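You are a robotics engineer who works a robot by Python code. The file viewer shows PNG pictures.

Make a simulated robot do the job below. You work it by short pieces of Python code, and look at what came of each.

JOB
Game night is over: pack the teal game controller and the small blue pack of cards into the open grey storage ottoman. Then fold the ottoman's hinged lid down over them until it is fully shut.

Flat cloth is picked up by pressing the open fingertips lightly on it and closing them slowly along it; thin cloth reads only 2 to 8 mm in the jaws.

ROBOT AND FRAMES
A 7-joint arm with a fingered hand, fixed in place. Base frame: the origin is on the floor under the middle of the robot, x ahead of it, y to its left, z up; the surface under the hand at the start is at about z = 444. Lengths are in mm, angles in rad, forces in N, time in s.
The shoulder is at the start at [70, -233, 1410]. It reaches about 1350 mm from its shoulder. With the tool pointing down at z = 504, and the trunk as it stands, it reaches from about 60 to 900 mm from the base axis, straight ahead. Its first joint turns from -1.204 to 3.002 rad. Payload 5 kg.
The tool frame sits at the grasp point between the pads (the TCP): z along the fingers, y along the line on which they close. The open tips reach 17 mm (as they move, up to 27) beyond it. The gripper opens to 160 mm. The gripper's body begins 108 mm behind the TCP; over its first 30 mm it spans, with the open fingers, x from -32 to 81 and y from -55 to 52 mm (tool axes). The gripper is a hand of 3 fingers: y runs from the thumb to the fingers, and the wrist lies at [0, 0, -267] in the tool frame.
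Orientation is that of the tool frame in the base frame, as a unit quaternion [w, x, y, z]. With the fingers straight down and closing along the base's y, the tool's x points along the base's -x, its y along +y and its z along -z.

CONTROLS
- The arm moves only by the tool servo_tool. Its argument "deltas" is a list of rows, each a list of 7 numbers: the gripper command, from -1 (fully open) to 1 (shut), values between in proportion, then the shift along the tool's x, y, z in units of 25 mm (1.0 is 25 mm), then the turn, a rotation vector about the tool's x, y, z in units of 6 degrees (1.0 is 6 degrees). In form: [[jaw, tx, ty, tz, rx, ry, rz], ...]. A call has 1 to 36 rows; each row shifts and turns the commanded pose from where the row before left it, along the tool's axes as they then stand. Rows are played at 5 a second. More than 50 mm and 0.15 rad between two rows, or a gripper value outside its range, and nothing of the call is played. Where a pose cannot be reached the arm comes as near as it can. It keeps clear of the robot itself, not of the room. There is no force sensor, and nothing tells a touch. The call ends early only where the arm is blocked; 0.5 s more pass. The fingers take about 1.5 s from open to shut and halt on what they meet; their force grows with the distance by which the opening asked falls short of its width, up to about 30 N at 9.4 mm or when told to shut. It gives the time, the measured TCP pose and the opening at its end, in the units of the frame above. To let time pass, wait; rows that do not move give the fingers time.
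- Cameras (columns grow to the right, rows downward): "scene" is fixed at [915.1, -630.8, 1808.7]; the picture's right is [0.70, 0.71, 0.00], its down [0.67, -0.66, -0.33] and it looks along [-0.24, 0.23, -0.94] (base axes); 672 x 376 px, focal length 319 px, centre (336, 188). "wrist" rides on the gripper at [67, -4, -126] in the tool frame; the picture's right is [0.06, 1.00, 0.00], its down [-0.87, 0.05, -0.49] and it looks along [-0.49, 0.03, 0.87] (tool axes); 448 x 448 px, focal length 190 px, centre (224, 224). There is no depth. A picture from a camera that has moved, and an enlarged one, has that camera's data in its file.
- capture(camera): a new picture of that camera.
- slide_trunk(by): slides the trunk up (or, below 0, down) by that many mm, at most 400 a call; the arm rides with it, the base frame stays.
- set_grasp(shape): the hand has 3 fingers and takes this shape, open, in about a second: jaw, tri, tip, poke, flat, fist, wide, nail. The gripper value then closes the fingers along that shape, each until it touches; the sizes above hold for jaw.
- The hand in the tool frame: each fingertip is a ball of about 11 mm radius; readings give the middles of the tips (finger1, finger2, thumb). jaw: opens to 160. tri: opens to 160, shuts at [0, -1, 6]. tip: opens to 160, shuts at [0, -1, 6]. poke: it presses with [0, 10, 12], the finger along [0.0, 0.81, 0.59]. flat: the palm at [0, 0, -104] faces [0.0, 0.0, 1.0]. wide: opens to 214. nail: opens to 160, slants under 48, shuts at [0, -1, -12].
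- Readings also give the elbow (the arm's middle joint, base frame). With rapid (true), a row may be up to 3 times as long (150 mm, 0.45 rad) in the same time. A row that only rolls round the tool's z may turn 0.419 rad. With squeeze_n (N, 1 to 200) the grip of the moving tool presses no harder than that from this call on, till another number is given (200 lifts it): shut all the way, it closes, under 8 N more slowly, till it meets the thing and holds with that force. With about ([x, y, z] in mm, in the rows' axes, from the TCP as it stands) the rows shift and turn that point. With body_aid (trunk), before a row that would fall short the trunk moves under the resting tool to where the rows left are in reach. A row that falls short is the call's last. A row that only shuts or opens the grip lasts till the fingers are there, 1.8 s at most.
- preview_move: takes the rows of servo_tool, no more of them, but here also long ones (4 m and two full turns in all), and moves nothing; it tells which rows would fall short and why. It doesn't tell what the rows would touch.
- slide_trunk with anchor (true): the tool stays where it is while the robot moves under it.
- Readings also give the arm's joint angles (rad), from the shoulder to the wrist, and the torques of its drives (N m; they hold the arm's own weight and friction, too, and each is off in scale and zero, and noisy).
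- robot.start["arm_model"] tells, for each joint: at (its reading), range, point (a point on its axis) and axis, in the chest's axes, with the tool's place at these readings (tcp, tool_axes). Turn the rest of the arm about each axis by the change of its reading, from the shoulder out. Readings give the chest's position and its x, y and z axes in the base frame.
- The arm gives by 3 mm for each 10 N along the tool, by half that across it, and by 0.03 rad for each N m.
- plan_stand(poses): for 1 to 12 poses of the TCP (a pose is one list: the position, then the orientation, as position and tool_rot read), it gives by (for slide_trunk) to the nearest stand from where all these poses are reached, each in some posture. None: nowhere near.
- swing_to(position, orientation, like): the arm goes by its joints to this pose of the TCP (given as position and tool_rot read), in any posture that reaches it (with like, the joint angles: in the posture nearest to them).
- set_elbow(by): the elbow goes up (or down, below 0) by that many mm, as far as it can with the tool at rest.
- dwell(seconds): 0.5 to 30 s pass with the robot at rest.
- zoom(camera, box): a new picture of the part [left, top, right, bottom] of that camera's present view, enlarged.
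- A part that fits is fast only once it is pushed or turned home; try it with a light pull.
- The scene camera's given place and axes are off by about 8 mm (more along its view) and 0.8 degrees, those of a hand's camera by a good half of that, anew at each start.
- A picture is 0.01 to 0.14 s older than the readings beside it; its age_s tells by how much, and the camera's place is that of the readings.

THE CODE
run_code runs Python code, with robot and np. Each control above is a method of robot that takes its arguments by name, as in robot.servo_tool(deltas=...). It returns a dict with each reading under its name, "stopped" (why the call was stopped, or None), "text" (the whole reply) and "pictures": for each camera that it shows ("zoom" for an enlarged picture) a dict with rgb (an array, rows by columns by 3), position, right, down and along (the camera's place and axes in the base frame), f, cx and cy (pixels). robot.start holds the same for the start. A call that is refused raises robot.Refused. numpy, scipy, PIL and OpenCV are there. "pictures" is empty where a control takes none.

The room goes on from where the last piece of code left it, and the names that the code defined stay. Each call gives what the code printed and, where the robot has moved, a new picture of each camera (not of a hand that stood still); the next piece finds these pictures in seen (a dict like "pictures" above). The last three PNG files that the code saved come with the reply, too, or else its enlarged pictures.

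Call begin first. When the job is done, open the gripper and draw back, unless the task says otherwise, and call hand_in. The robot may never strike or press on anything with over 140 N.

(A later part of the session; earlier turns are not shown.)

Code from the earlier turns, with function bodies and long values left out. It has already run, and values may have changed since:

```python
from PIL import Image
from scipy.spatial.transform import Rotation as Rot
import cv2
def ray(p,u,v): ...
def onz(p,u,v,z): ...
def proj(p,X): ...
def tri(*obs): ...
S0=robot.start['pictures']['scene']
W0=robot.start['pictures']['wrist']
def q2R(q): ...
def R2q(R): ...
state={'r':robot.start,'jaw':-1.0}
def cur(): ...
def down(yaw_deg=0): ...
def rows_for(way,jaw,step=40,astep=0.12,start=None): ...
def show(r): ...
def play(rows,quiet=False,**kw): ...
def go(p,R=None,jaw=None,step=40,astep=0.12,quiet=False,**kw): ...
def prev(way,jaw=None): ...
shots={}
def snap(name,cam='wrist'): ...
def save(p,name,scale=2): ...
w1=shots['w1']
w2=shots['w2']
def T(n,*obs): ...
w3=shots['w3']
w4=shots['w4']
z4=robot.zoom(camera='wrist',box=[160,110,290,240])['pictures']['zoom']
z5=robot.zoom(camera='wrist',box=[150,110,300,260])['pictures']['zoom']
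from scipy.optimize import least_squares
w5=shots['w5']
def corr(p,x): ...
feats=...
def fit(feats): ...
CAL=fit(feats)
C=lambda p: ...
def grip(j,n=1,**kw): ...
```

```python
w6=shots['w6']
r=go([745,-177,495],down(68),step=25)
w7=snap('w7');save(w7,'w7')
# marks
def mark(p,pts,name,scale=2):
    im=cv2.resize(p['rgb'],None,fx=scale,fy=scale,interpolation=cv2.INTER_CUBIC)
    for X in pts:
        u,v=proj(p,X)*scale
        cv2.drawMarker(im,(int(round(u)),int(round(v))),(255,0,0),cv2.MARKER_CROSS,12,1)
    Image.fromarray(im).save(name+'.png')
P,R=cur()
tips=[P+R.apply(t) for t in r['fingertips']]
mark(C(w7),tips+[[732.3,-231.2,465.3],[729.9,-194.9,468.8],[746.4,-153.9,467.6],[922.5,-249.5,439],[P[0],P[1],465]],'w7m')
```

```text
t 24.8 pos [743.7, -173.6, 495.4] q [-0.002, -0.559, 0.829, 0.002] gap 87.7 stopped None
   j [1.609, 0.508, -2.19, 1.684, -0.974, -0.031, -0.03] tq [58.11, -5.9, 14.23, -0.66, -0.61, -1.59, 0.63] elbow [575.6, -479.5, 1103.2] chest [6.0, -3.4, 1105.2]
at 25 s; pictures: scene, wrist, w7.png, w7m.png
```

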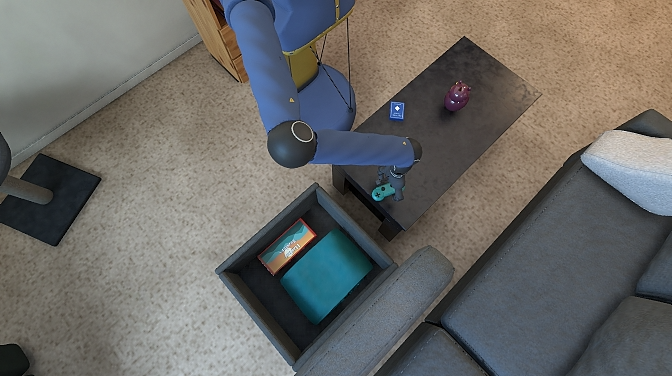

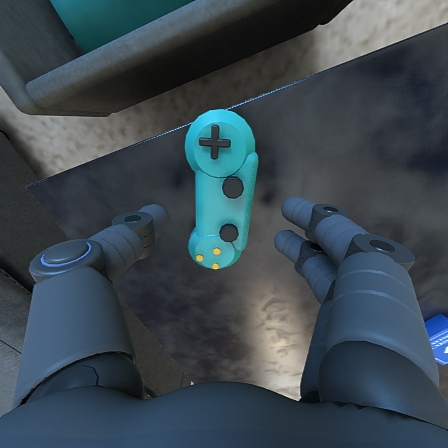

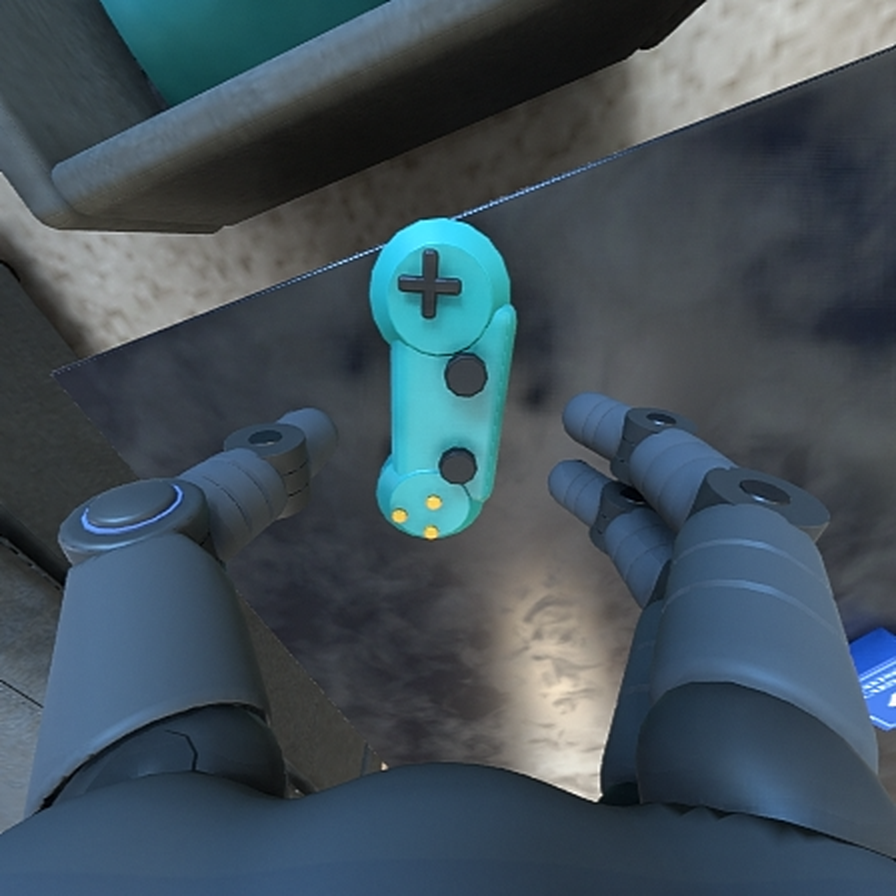

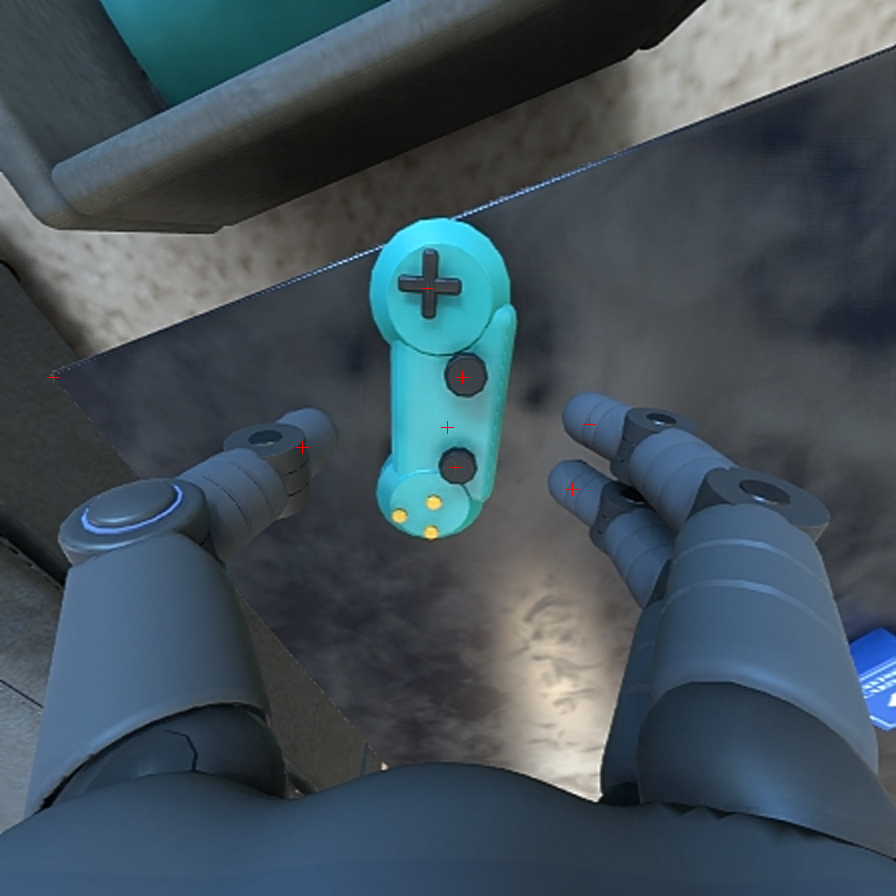

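```python
r=go([744,-177,463.5],down(68),step=12)
if abs(r['position'][2]-463.5)>1.2:
    r=go([744,-177,463.5],down(68),step=12)
r=grip(1.0,squeeze_n=18)
r=grip(1.0,2)
show(r)
```

```text
t 26.0 pos [745.1, -178.7, 463.9] q [-0.001, -0.559, 0.829, -0.001] gap 87.7 stopped None
   j [1.539, 0.517, -2.152, 1.644, -0.983, -0.075, -0.07] tq [56.72, -6.78, 14.73, -0.76, -0.53, -1.58, 0.72] elbow [571.6, -484.7, 1067.8] chest [5.3, -4.3, 1105.1]
jaw 1.0 gap 50.0 tips [[14.8, 35.6, 7.6], [-15.0, 36.3, 5.5], [0.2, -36.3, 4.9]] pos [745.0, -178.7, 463.7]
jaw 1.0 gap 49.9 tips [[15.4, 36.2, 6.3], [-15.0, 36.3, 5.5], [0.2, -36.3, 4.9]] pos [745.3, -179.8, 463.3]
t 29.2 pos [745.3, -179.8, 463.3] q [-0.001, -0.559, 0.829, -0.001] gap 49.9 stopped None
   j [1.541, 0.517, -2.152, 1.644, -0.984, -0.075, -0.072] tq [58.45, -5.4, 14.87, -1.53, -0.71, -1.31, 0.69] elbow [575.0, -485.2, 1067.1] chest [5.4, -4.3, 1105.1]
at 29 s; pictures: scene, wrist
```

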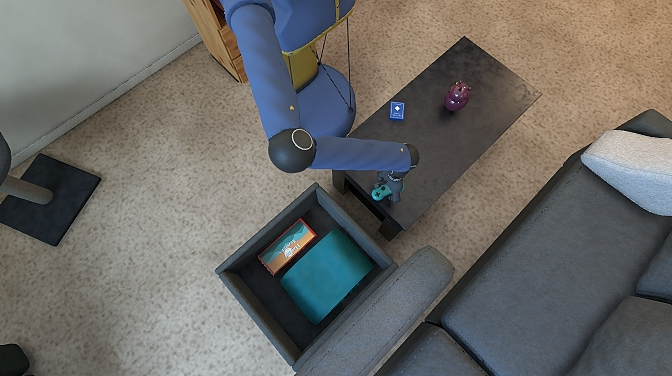

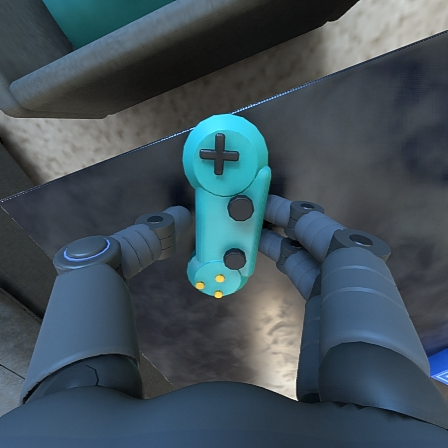

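```python
P,R=cur()
r=go(P+[0,0,25],R,step=8)
save(snap('w8'),'w8')
r=go([745,-179,570],down(68),step=20)
print(r['fingertips'])
```

```text
t 30.5 pos [744.3, -178.2, 489.3] q [-0.001, -0.559, 0.829, -0.001] gap 49.9 stopped None
   j [1.571, 0.531, -2.136, 1.677, -1.014, -0.066, -0.056] tq [58.64, -6.43, 15.24, -1.4, -0.48, -1.58, 0.71] elbow [571.7, -490.3, 1084.7] chest [5.3, -4.3, 1105.1]
t 31.9 pos [745.8, -177.6, 569.1] q [0.0, -0.559, 0.829, -0.001] gap 50.0 stopped None
   j [1.658, 0.569, -2.086, 1.758, -1.1, -0.019, -0.021] tq [57.53, -7.34, 15.97, -2.3, -0.55, -1.46, 0.65] elbow [562.5, -508.8, 1129.3] chest [5.2, -4.5, 1105.0]
[[15.4, 36.2, 6.3], [-15.0, 36.3, 5.5], [0.2, -36.3, 4.9]]
at 32 s; pictures: scene, wrist, w8.png
```

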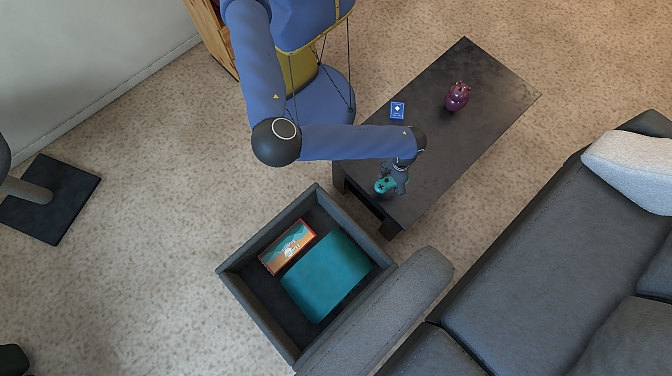

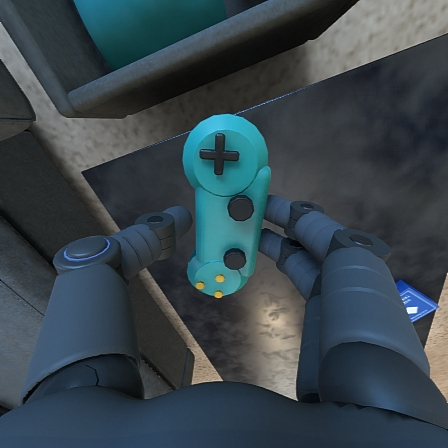

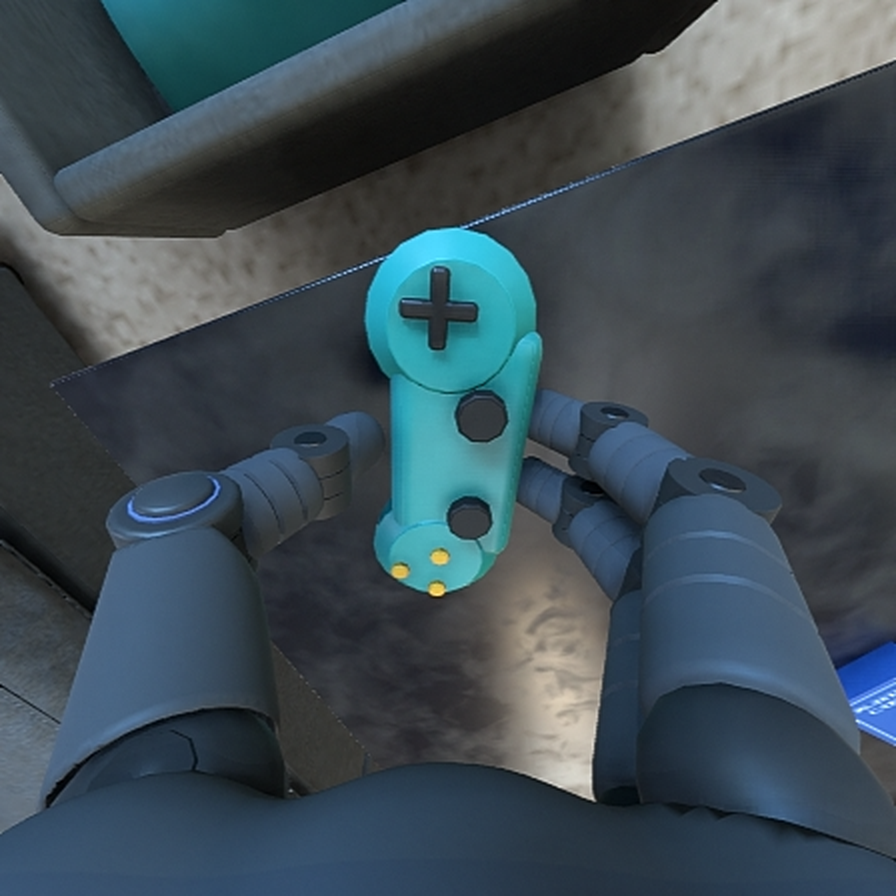

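```python
def pose(p,R): return [float(x) for x in p]+R2q(R)
print(robot.plan_stand(poses=[pose([800,-560,570],down(68)),pose([800,-560,140],down(68))])['text'])
prev([([760,-420,570],down(68)),([780,-560,570],down(45))])
r=go([760,-420,570],down(45),step=30)
save(snap('w9'),'w9')
r=go([760,-620,520],down(20),step=30)
save(snap('w10'),'w10')
```

```text
by: -400.0
every row is in reach
fingertips at the last pose, as now bent (base frame): [[743.0, -547.0, 565.0], [764.0, -525.0, 565.0], [806.0, -588.0, 566.0]]
t 34.1 pos [761.4, -421.1, 571.6] q [0.002, -0.386, 0.923, -0.002] gap 50.0 stopped None
   j [1.684, 0.88, -2.129, 1.66, -1.094, 0.021, -0.023] tq [53.23, -9.45, 15.96, -2.28, -0.47, -1.58, 0.72] elbow [454.0, -645.5, 1131.3] chest [5.3, -5.7, 1107.2]
t 36.0 pos [755.2, -620.6, 519.8] q [0.001, -0.169, 0.986, 0.001] gap 50.0 stopped None
   j [1.571, 1.025, -2.114, 1.396, -1.031, 0.084, 0.056] tq [49.25, -5.56, 14.25, -3.33, -0.48, -1.55, 0.84] elbow [387.3, -694.5, 1098.4] chest [4.8, -6.4, 1119.2]
at 36 s; pictures: scene, wrist, w9.png, w10.png
```

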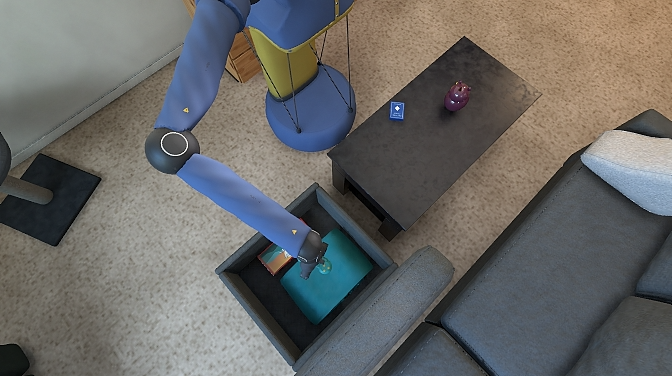

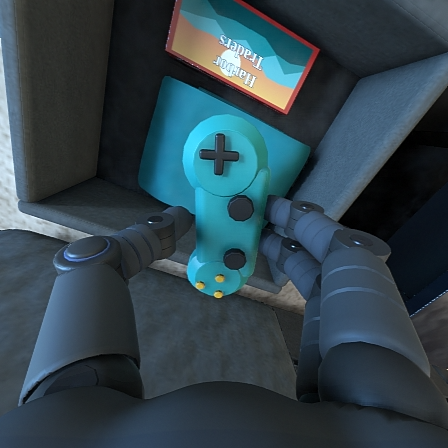

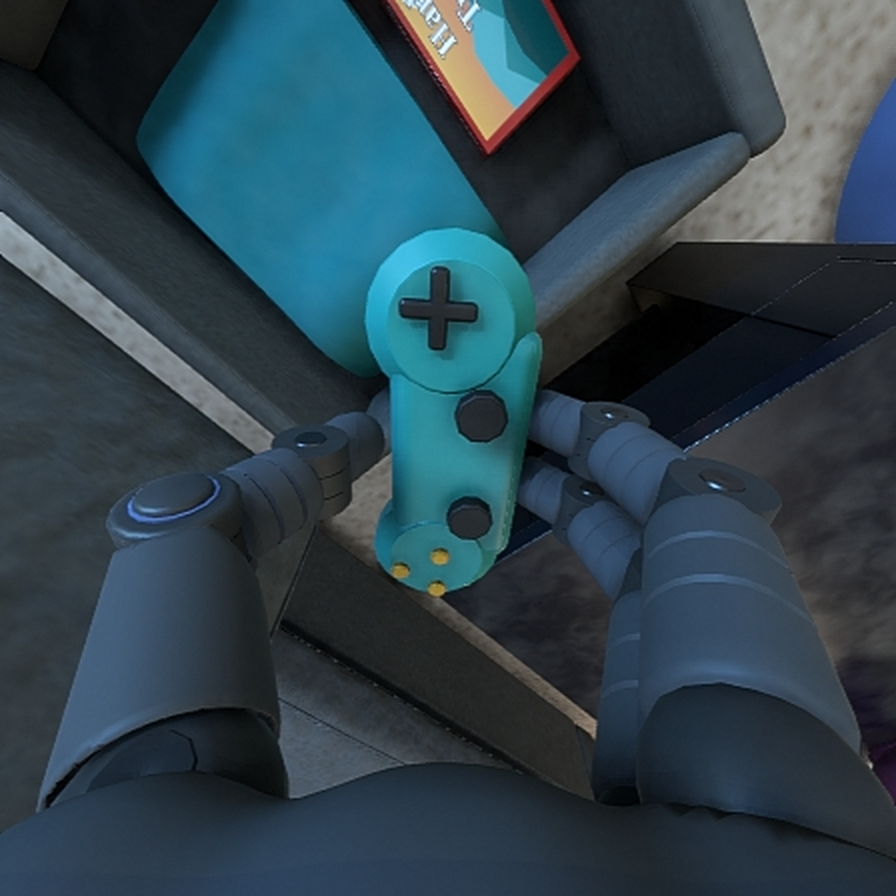

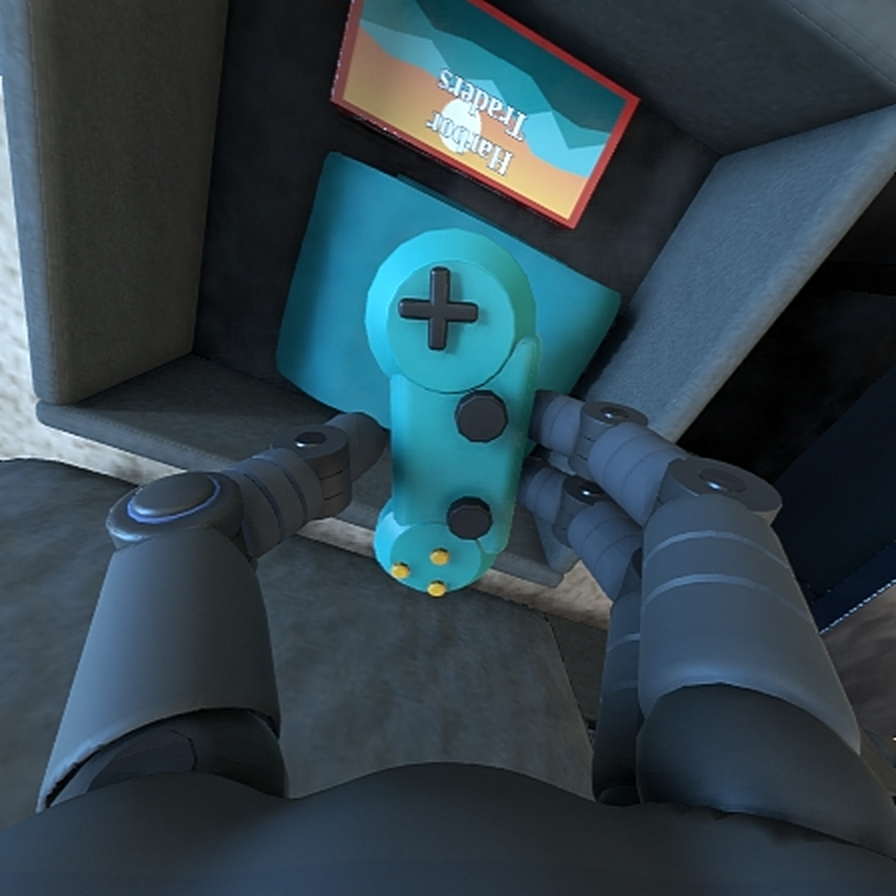

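```python
w9=shots['w9'];w10=shots['w10']
r=robot.slide_trunk(by=-300,anchor=True); state['r']=r; show(r)
r=robot.slide_trunk(by=-120); state['r']=r; show(r)
r=go([620,-620,380],down(0),step=30)
save(snap('w11'),'w11')
r=go([820,-620,380],down(0),step=30)
save(snap('w12'),'w12')
```

```text
t 41.0 pos [754.8, -620.4, 520.2] q [-0.004, -0.17, 0.985, 0.001] gap 50.0 stopped None
   j [1.995, 1.094, -2.066, 1.522, -1.471, 0.192, 0.047] tq [45.73, -24.2, 18.02, -5.26, -0.52, -1.59, 0.62] elbow [338.5, -714.3, 922.7] chest [3.8, -4.4, 821.2]
t 43.0 pos [754.3, -619.5, 399.1] q [-0.004, -0.17, 0.985, 0.001] gap 50.0 stopped None
   j [2.0, 1.093, -2.073, 1.522, -1.47, 0.195, 0.047] tq [45.65, -24.6, 18.73, -5.0, -0.24, -1.53, 0.72] elbow [339.3, -716.8, 802.0] chest [2.4, -4.0, 699.4]
t 44.6 pos [622.1, -620.9, 379.4] q [0.001, -0.001, 1.0, 0.001] gap 50.0 stopped None
   j [2.187, 1.318, -2.231, 1.857, -1.471, 0.113, 0.494] tq [34.75, -32.53, 18.35, -3.6, -0.38, -1.6, 0.73] elbow [222.1, -769.3, 779.6] chest [1.7, -4.4, 703.4]
t 46.4 pos [818.3, -620.3, 378.1] q [0.0, -0.002, 1.0, 0.0] gap 50.0 stopped None
   j [2.014, 0.951, -2.239, 1.361, -1.328, 0.304, 0.36] tq [51.84, -25.05, 17.29, -7.65, -0.32, -1.34, 0.61] elbow [394.3, -675.5, 832.0] chest [3.1, -3.6, 698.5]
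at 46 s; pictures: scene, wrist, w11.png, w12.png
```

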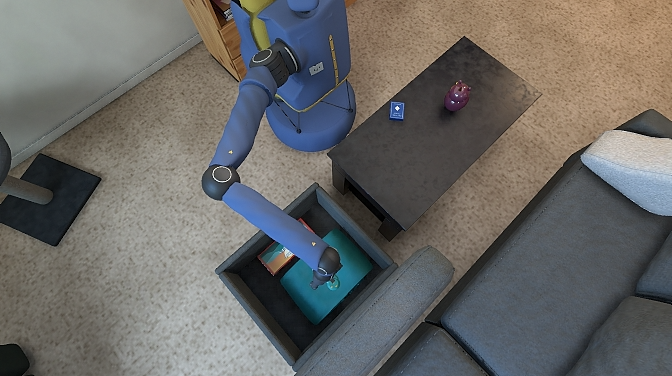

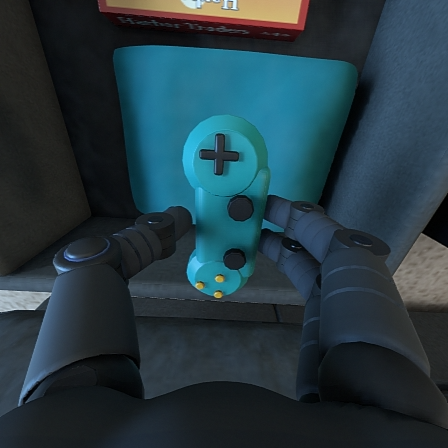

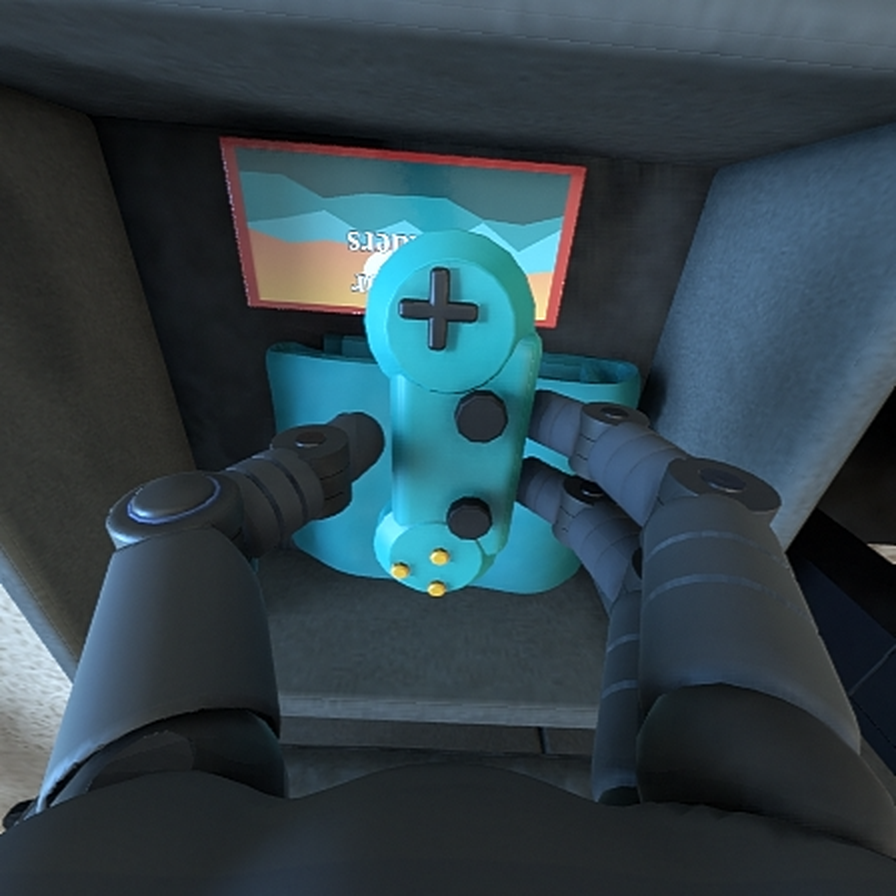

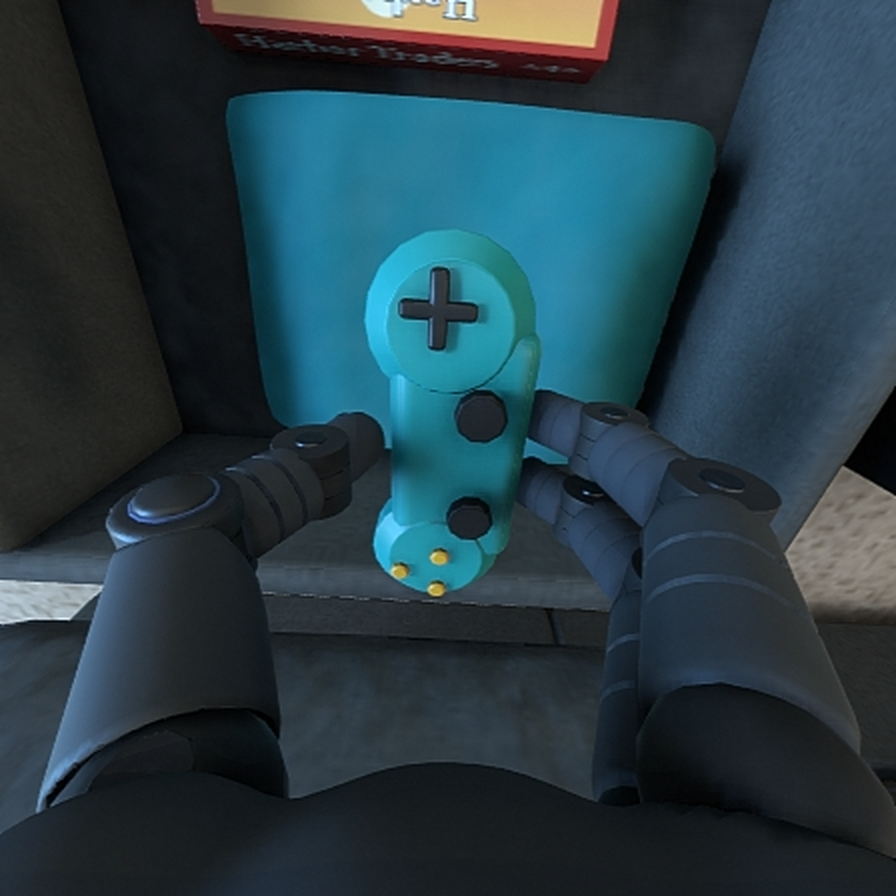

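```python
w11=shots['w11'];w12=shots['w12']
def TC(n,*obs,s=2):
    X,e=tri(*[(C(p),u/s,v/s) for p,u,v in obs]); print(n,X.round(1),e); return X
TC('box far-y +x',(w11,249,306),(w12,200,24),(w10,332,100))
TC('box near-y +x',(w11,556,327),(w12,607,61),(w10,574,227),(w9,487,154))
TC('box near-y -x',(w11,586,167),(w10,640,98),(w9,579,58))
TC('floor',(w11,196,469),(w12,183,432),(w10,193,352))
TC('floor',(w11,715,170),(w10,721,157))
def edgefit(pa,ptsa,pb,curveb):
    cb=np.array(curveb,float)
    for u,v in ptsa:
        best=None
        for z in np.arange(40,220,0.5):
            X=onz(C(pa),u/2,v/2,z); ub,vb=proj(C(pb),X)*2
            e=abs(np.interp(ub,cb[:,0],cb[:,1])-vb)
            if best is None or e<best[0]: best=(e,X)
        print((u,v),best[1].round(1),round(best[0],1))
edgefit(w11,[(300,354),(330,359),(370,364),(545,379),(580,382),(610,383)],w12,[(232,97),(260,91),(300,90),(350,92),(450,99),(550,108),(650,117),(700,124)])
im=Image.fromarray(w11['rgb']).crop((120,150,330,215)).resize((1260,390),Image.LANCZOS); im.save('c1.png')
im=Image.fromarray(w12['rgb']).crop((100,20,370,100)).resize((1350,400),Image.LANCZOS); im.save('c2.png')
```

```text
box far-y +x [ 618.3 -814.8  116. ] [0.9, 0.6, 0.9]
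box near-y +x [ 618.6 -516.1  115.9] [0.7, 0.7, 1.6, 1.2]
box near-y -x [ 489.5 -516.3  115.6] [0.3, 0.4, 0.2]
floor [ 1087.9 -1127.6  -197.5] [63.9, 34.0, 46.8]
floor [ 475.1 -377.1   59.6] [1.0, 1.0]
(300, 354) [ 656.9 -765.4  134. ] 0.1
(330, 359) [ 657.1 -733.6  143.5] 0.2
(370, 364) [ 657.5 -694.2  150. ] 0.1
(545, 379) [ 658.8 -528.   157.5] 0.2
(580, 382) [ 659.2 -494.7  158.5] 0.1
(610, 383) [ 659.4 -464.5  155. ] 0.1
at 46 s; pictures: c1.png, c2.png
```

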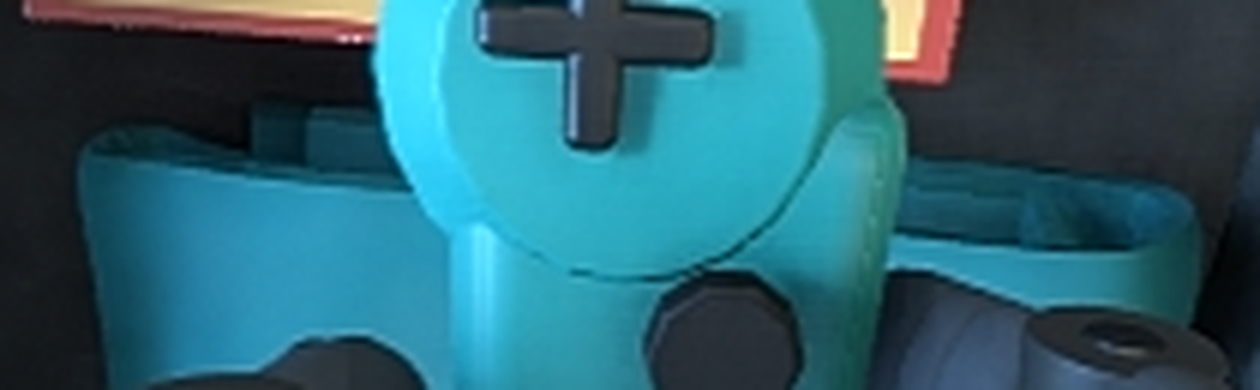

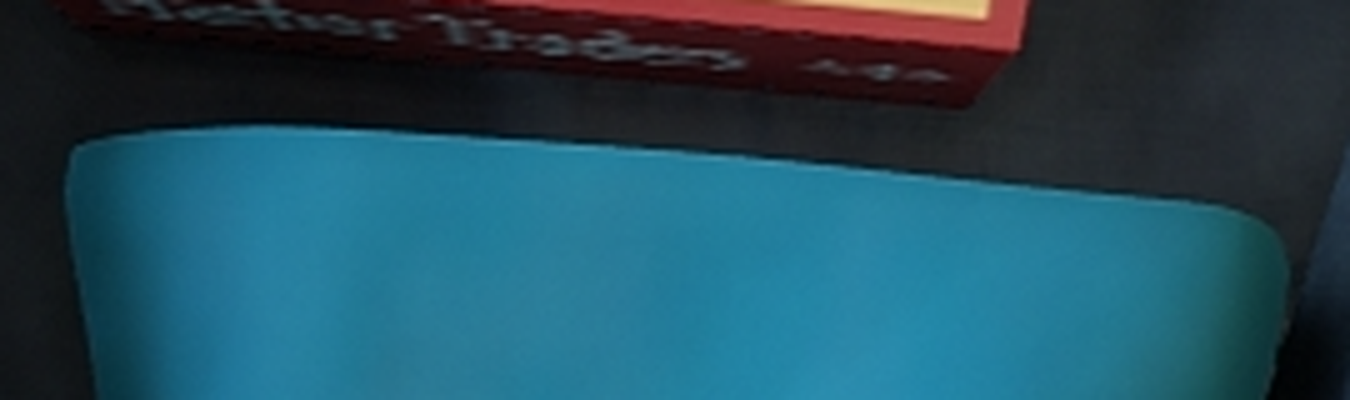

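```python
r=go([800,-570,260],down(0),step=25)
r=go([800,-570,195],down(0),step=15)
save(snap('w13'),'w13')
def stepz(dz,jaw=None):
    P,R=cur()
    t=R.inv().apply([0,0,dz])/25
    r=play([[state['jaw'] if jaw is None else jaw,*map(float,t),0,0,0]],quiet=True)
    print(r['position'],r['tool_rot'],r['finger_gap'],r['joint torques'],[t[2] for t in r['fingertips']]);return r
for i in range(4): r=stepz(-4)
save(snap('w14'),'w14')
```

```text
t 48.0 pos [799.6, -572.2, 260.5] q [-0.001, 0.003, 1.0, -0.002] gap 50.0 stopped None
   j [1.866, 0.955, -2.229, 1.466, -1.178, 0.202, 0.501] tq [51.6, -16.71, 16.12, -5.62, -0.42, -1.46, 0.65] elbow [411.5, -674.8, 779.3] chest [3.1, -3.5, 698.6]
t 49.4 pos [800.7, -568.0, 195.9] q [0.001, -0.002, 1.0, 0.002] gap 50.0 stopped None
   j [1.74, 0.949, -2.168, 1.424, -1.124, 0.159, 0.478] tq [52.49, -12.83, 16.06, -4.96, -0.36, -1.54, 0.7] elbow [421.8, -671.3, 736.4] chest [3.8, -3.3, 696.5]
[801.1, -567.7, 193.8] [0.001, -0.002, 1.0, 0.002] 50.0 [51.97, -13.0, 15.43, -5.23, -0.37, -1.38, 0.71] [6.3, 5.5, 4.9]
[801.8, -567.7, 190.4] [0.001, -0.002, 1.0, 0.002] 50.0 [51.25, -12.23, 16.31, -3.92, -0.3, -1.47, 0.67] [6.3, 5.5, 4.9]
[801.2, -566.8, 187.4] [0.001, -0.002, 1.0, 0.001] 50.0 [49.91, -12.67, 14.99, -5.75, -0.35, -1.45, 0.76] [6.3, 5.5, 4.9]
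[801.5, -567.5, 183.5] [0.001, -0.002, 1.0, 0.001] 50.1 [49.28, -12.33, 14.0, -4.25, -0.31, -1.52, 0.56] [6.3, 5.5, 4.9]
at 52 s; pictures: scene, wrist, w13.png, w14.png
```

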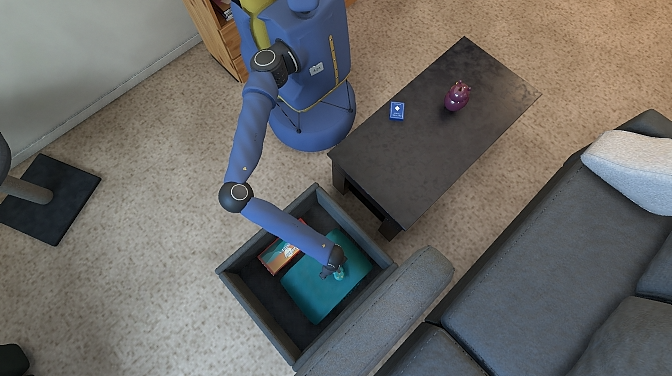

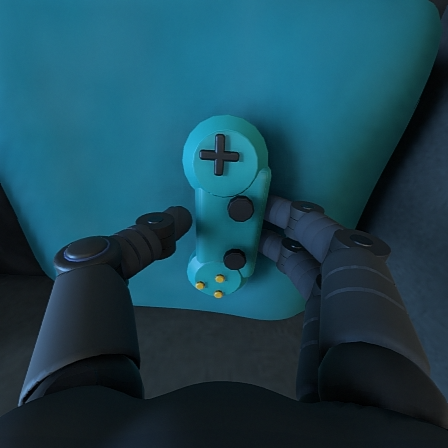

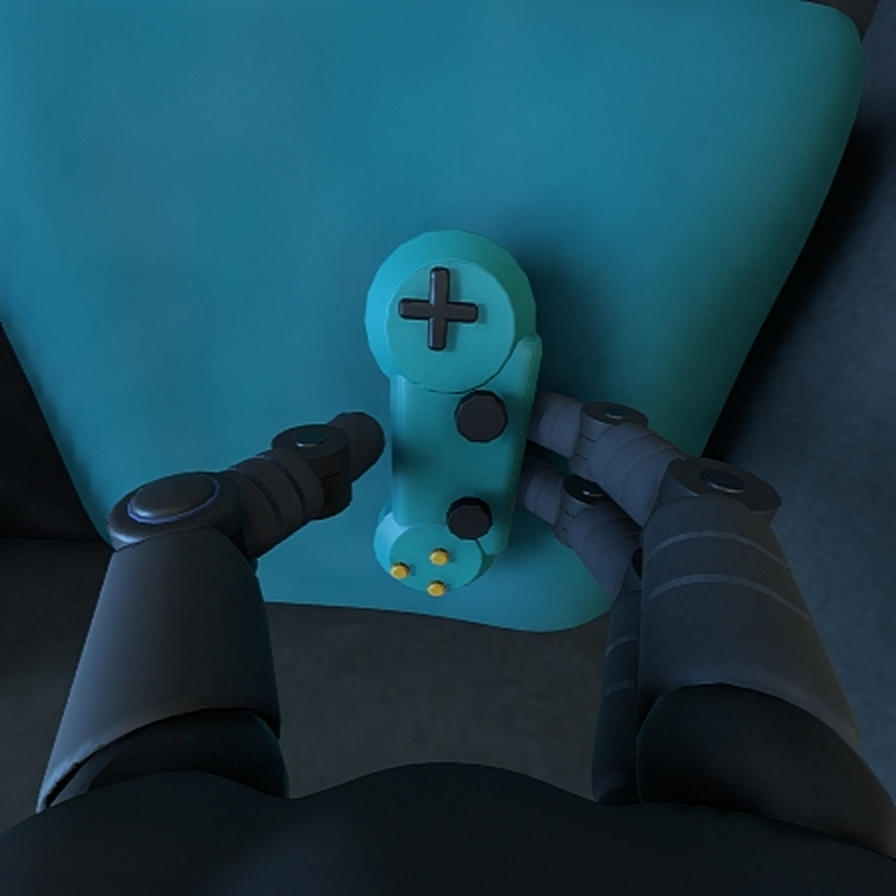

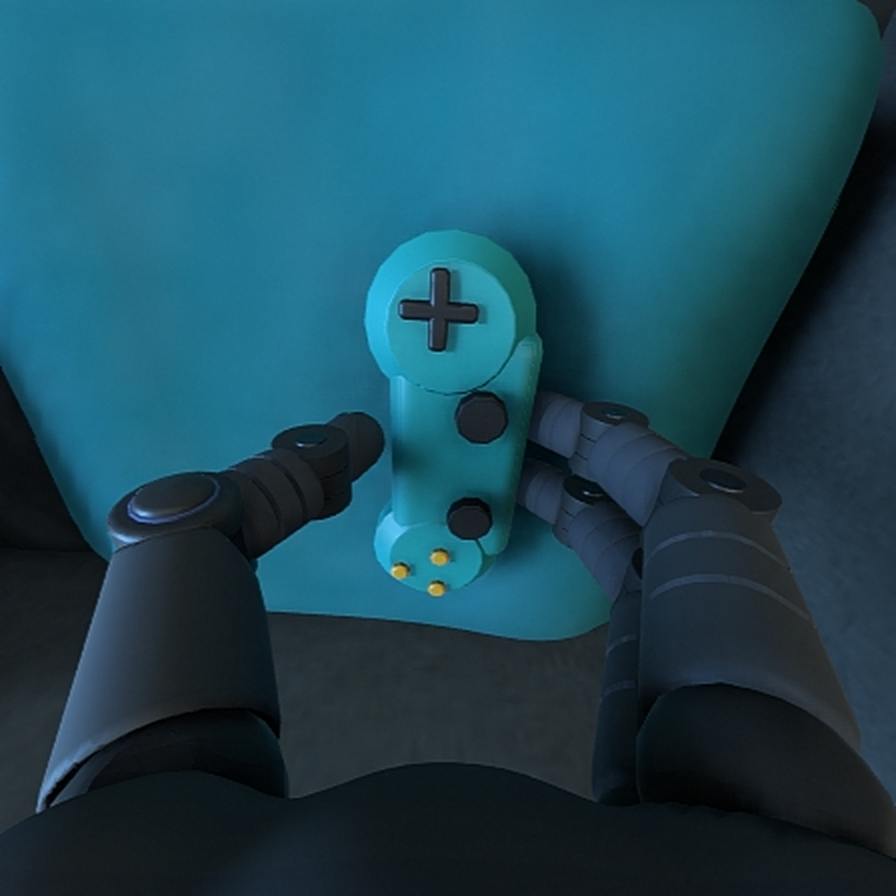

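```python
r=stepz(-3)
save(snap('w15'),'w15')
```

```text
[800.1, -567.1, 181.4] [0.001, -0.002, 1.0, 0.001] 50.5 [48.05, -12.92, 14.59, -4.03, -0.26, -1.5, 0.67] [6.3, 5.5, 4.9]
at 52 s; pictures: scene, wrist, w15.png
```

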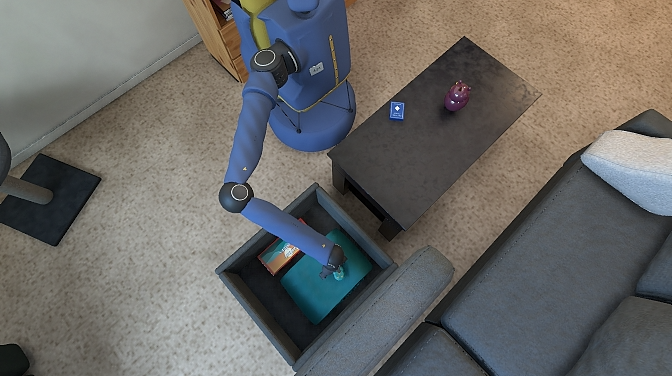

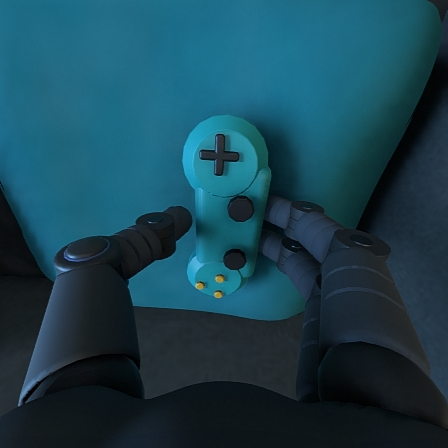

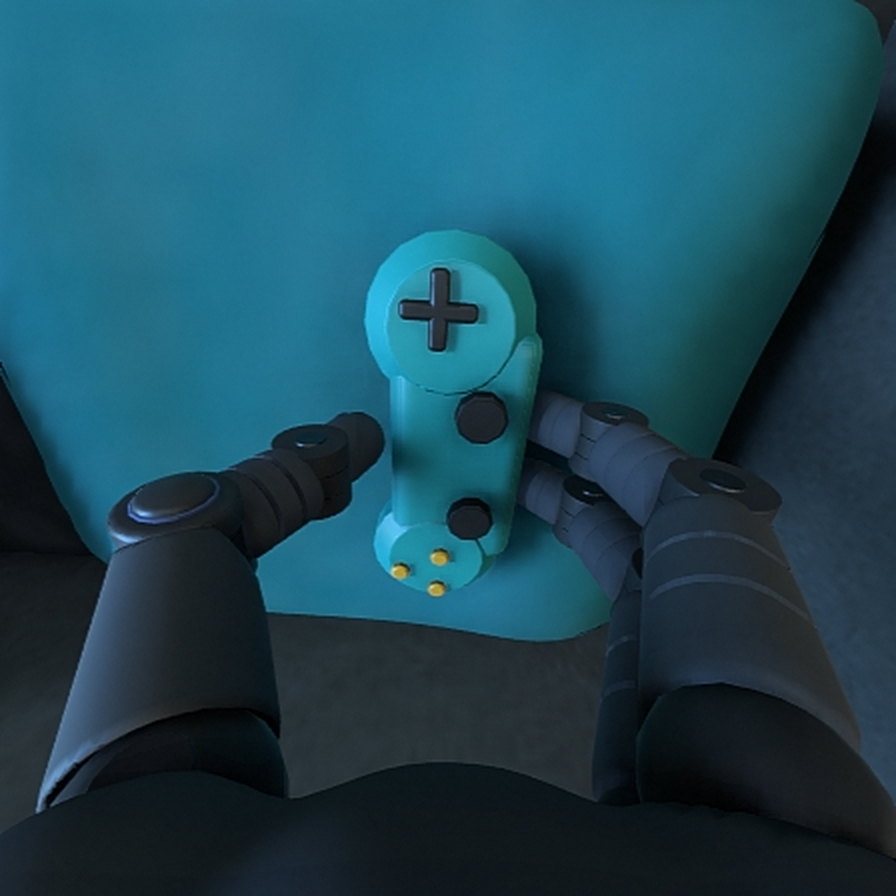

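```python
r=stepz(-3)
print(r['fingertips'])
save(snap('w16'),'w16')
```

```text
[800.7, -566.4, 178.0] [0.001, -0.002, 1.0, 0.001] 50.5 [48.03, -11.98, 13.24, -4.45, -0.22, -1.46, 0.67] [6.3, 5.5, 4.9]
[[15.4, 36.2, 6.3], [-15.0, 36.3, 5.5], [0.2, -36.3, 4.9]]
at 53 s; pictures: scene, wrist, w16.png
```

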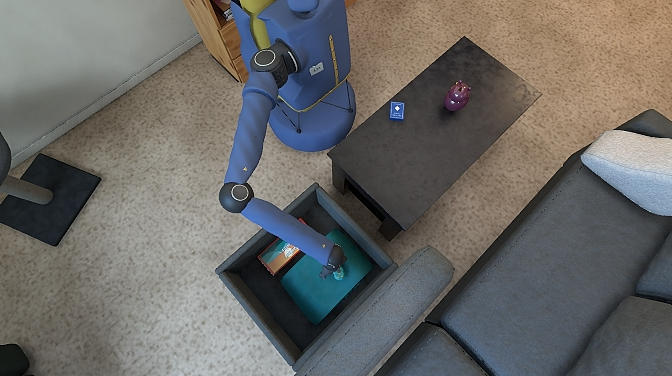

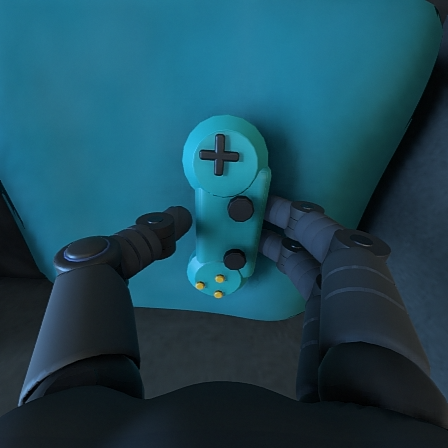

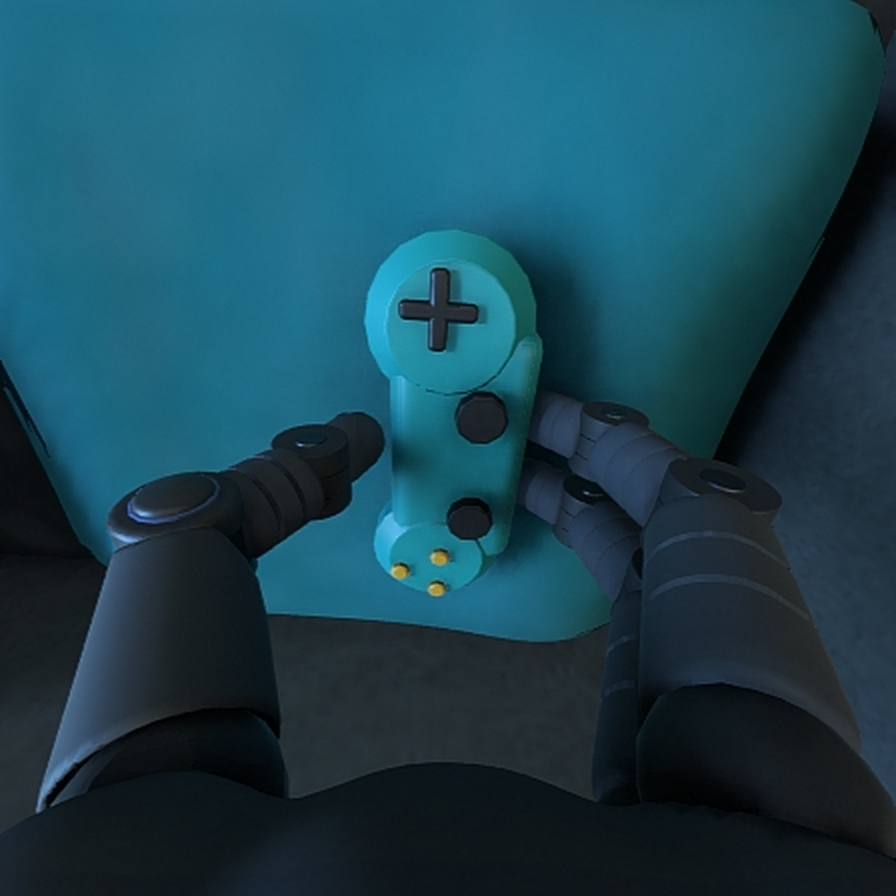

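```python
r=stepz(2)
r=grip(0.25)
r=grip(0.0)
P,R=cur()
r=go(P+[0,0,50],R,step=15)
save(snap('w17'),'w17')
r=go([760,-570,380],down(0),step=35)
save(snap('w18'),'w18')
```

```text
[799.4, -566.4, 177.5] [0.001, -0.002, 1.0, 0.002] 50.5 [50.33, -10.73, 13.48, -4.52, -0.48, -1.55, 0.73] [6.3, 5.5, 4.9]
jaw 0.25 gap 60.3 tips [[15.0, 40.1, 5.6], [-14.2, 39.7, 5.8], [0.3, -42.6, 5.1]] pos [799.8, -566.0, 178.4]
jaw 0.0 gap 80.6 tips [[14.8, 51.0, 5.9], [-14.9, 52.0, 5.7], [0.4, -50.4, 5.7]] pos [799.8, -566.1, 178.4]
t 56.8 pos [801.8, -566.6, 226.6] q [0.002, -0.002, 1.0, 0.003] gap 80.0 stopped None
   j [1.773, 0.963, -2.152, 1.447, -1.164, 0.161, 0.482] tq [49.75, -15.24, 15.2, -4.99, -0.45, -1.47, 0.54] elbow [411.9, -676.9, 750.9] chest [3.0, -3.4, 699.3]
t 58.3 pos [759.2, -570.1, 380.4] q [-0.002, 0.002, 1.0, 0.0] gap 80.0 stopped None
   j [2.002, 1.052, -2.121, 1.593, -1.398, 0.201, 0.504] tq [46.79, -21.98, 16.49, -4.88, -0.38, -1.55, 0.65] elbow [354.9, -702.3, 811.6] chest [2.7, -3.5, 699.1]
at 58 s; pictures: scene, wrist, w17.png, w18.png
```

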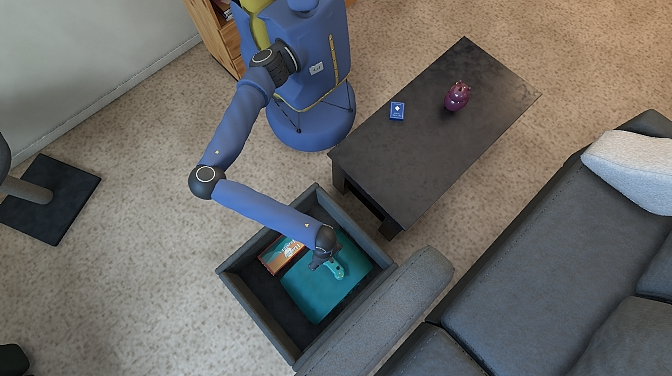

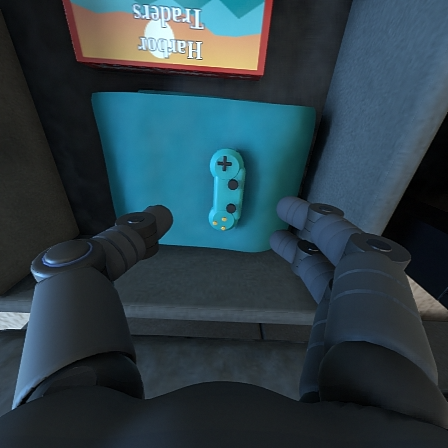

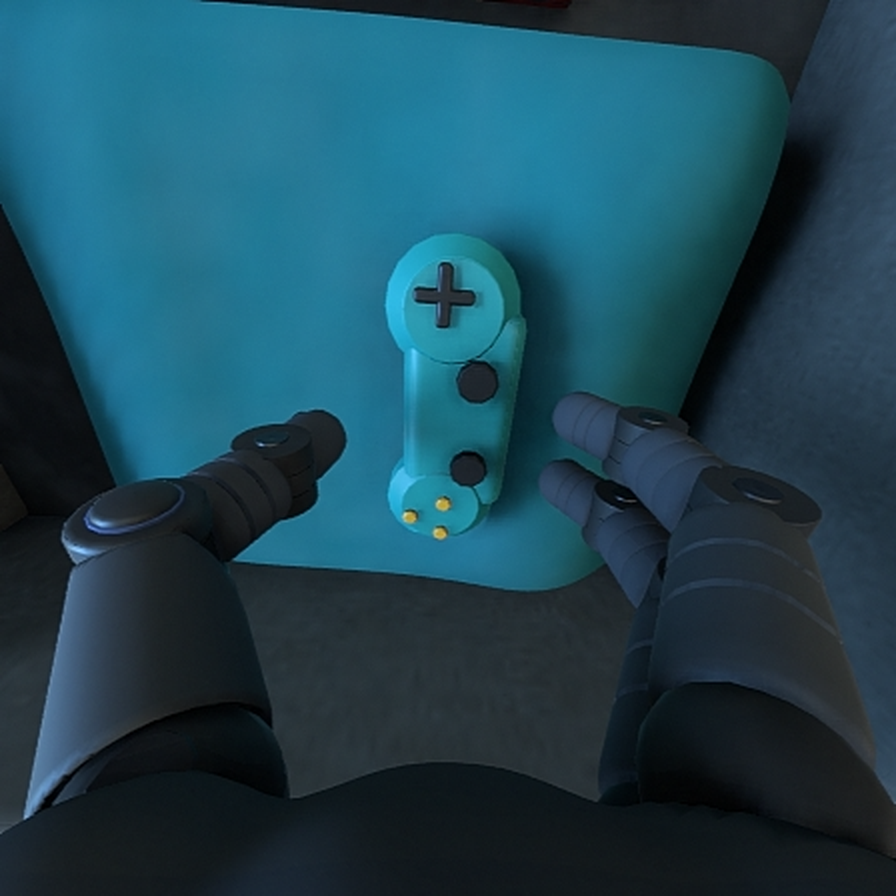

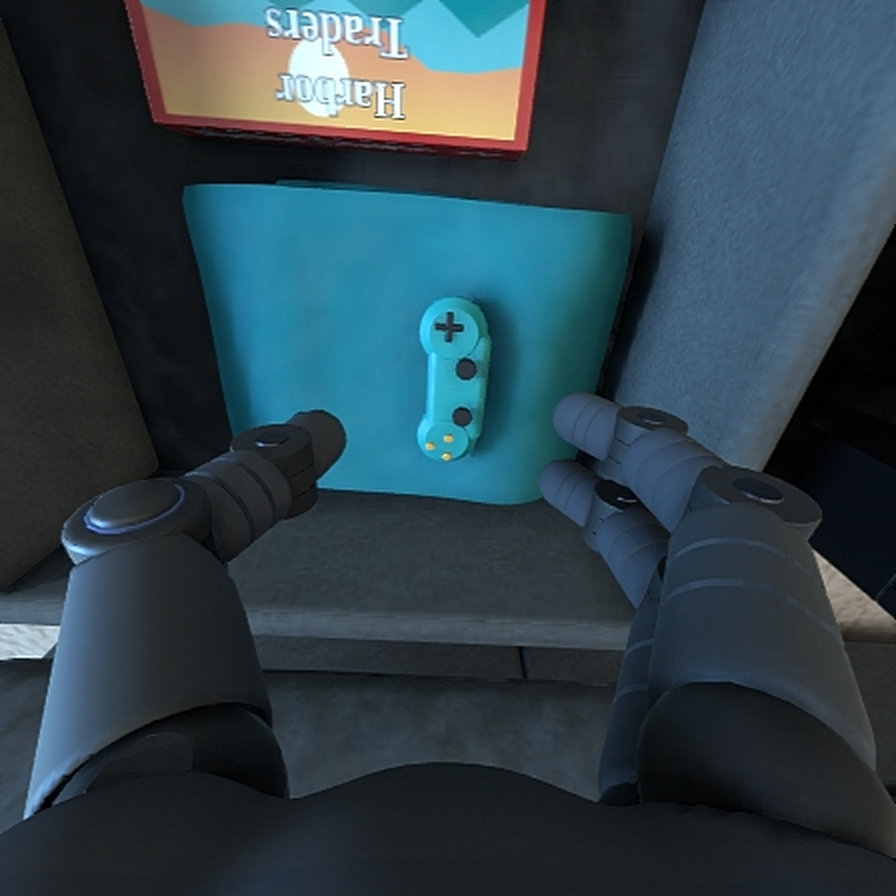

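```python
cs=[onz(C(w3),u/2,v/2,462) for u,v in [(843,38),(857,112),(758,179),(741,115)]]
for c in cs: print(c.round(1))
print('mean',np.mean(cs,0))
print('pig',tri((C(W0),346,140),(S0,457,97)))
r=robot.slide_trunk(by=400); state['r']=r; show(r)
prev([([560,130,700],down(0))])
r=go([520,130,680],down(0))
save(snap('w19'),'w19')
```

```text
[446.5 158.3 462. ]
[495.1 200.3 462. ]
[552.5 129.5 462. ]
[504.1  90.2 462. ]
mean [499.537 144.592 462.   ]
pig (array([666.334, 358.052, 564.808]), [21.3, 21.3])
t 63.4 pos [759.2, -570.3, 779.6] q [-0.003, 0.002, 1.0, 0.0] gap 80.0 stopped None
   j [2.011, 1.049, -2.129, 1.597, -1.398, 0.206, 0.51] tq [46.81, -23.08, 16.82, -4.96, -0.4, -1.5, 0.69] elbow [356.0, -704.4, 1210.1] chest [5.1, -6.0, 1097.0]
every row is in reach
fingertips at the last pose, as now bent (base frame): [[545.0, 180.0, 691.0], [575.0, 179.0, 691.0], [560.0, 77.0, 693.0]]
t 68.2 pos [523.3, 130.2, 677.8] q [0.0, 0.0, 1.0, -0.002] gap 80.1 stopped None
   j [1.759, 0.093, -1.902, 2.072, -1.213, 0.014, 1.951] tq [51.92, -4.7, 15.44, -2.6, -0.43, -1.58, 0.78] elbow [623.5, -251.8, 1193.9] chest [4.0, -1.6, 1099.5]
at 68 s; pictures: scene, wrist, w19.png
```

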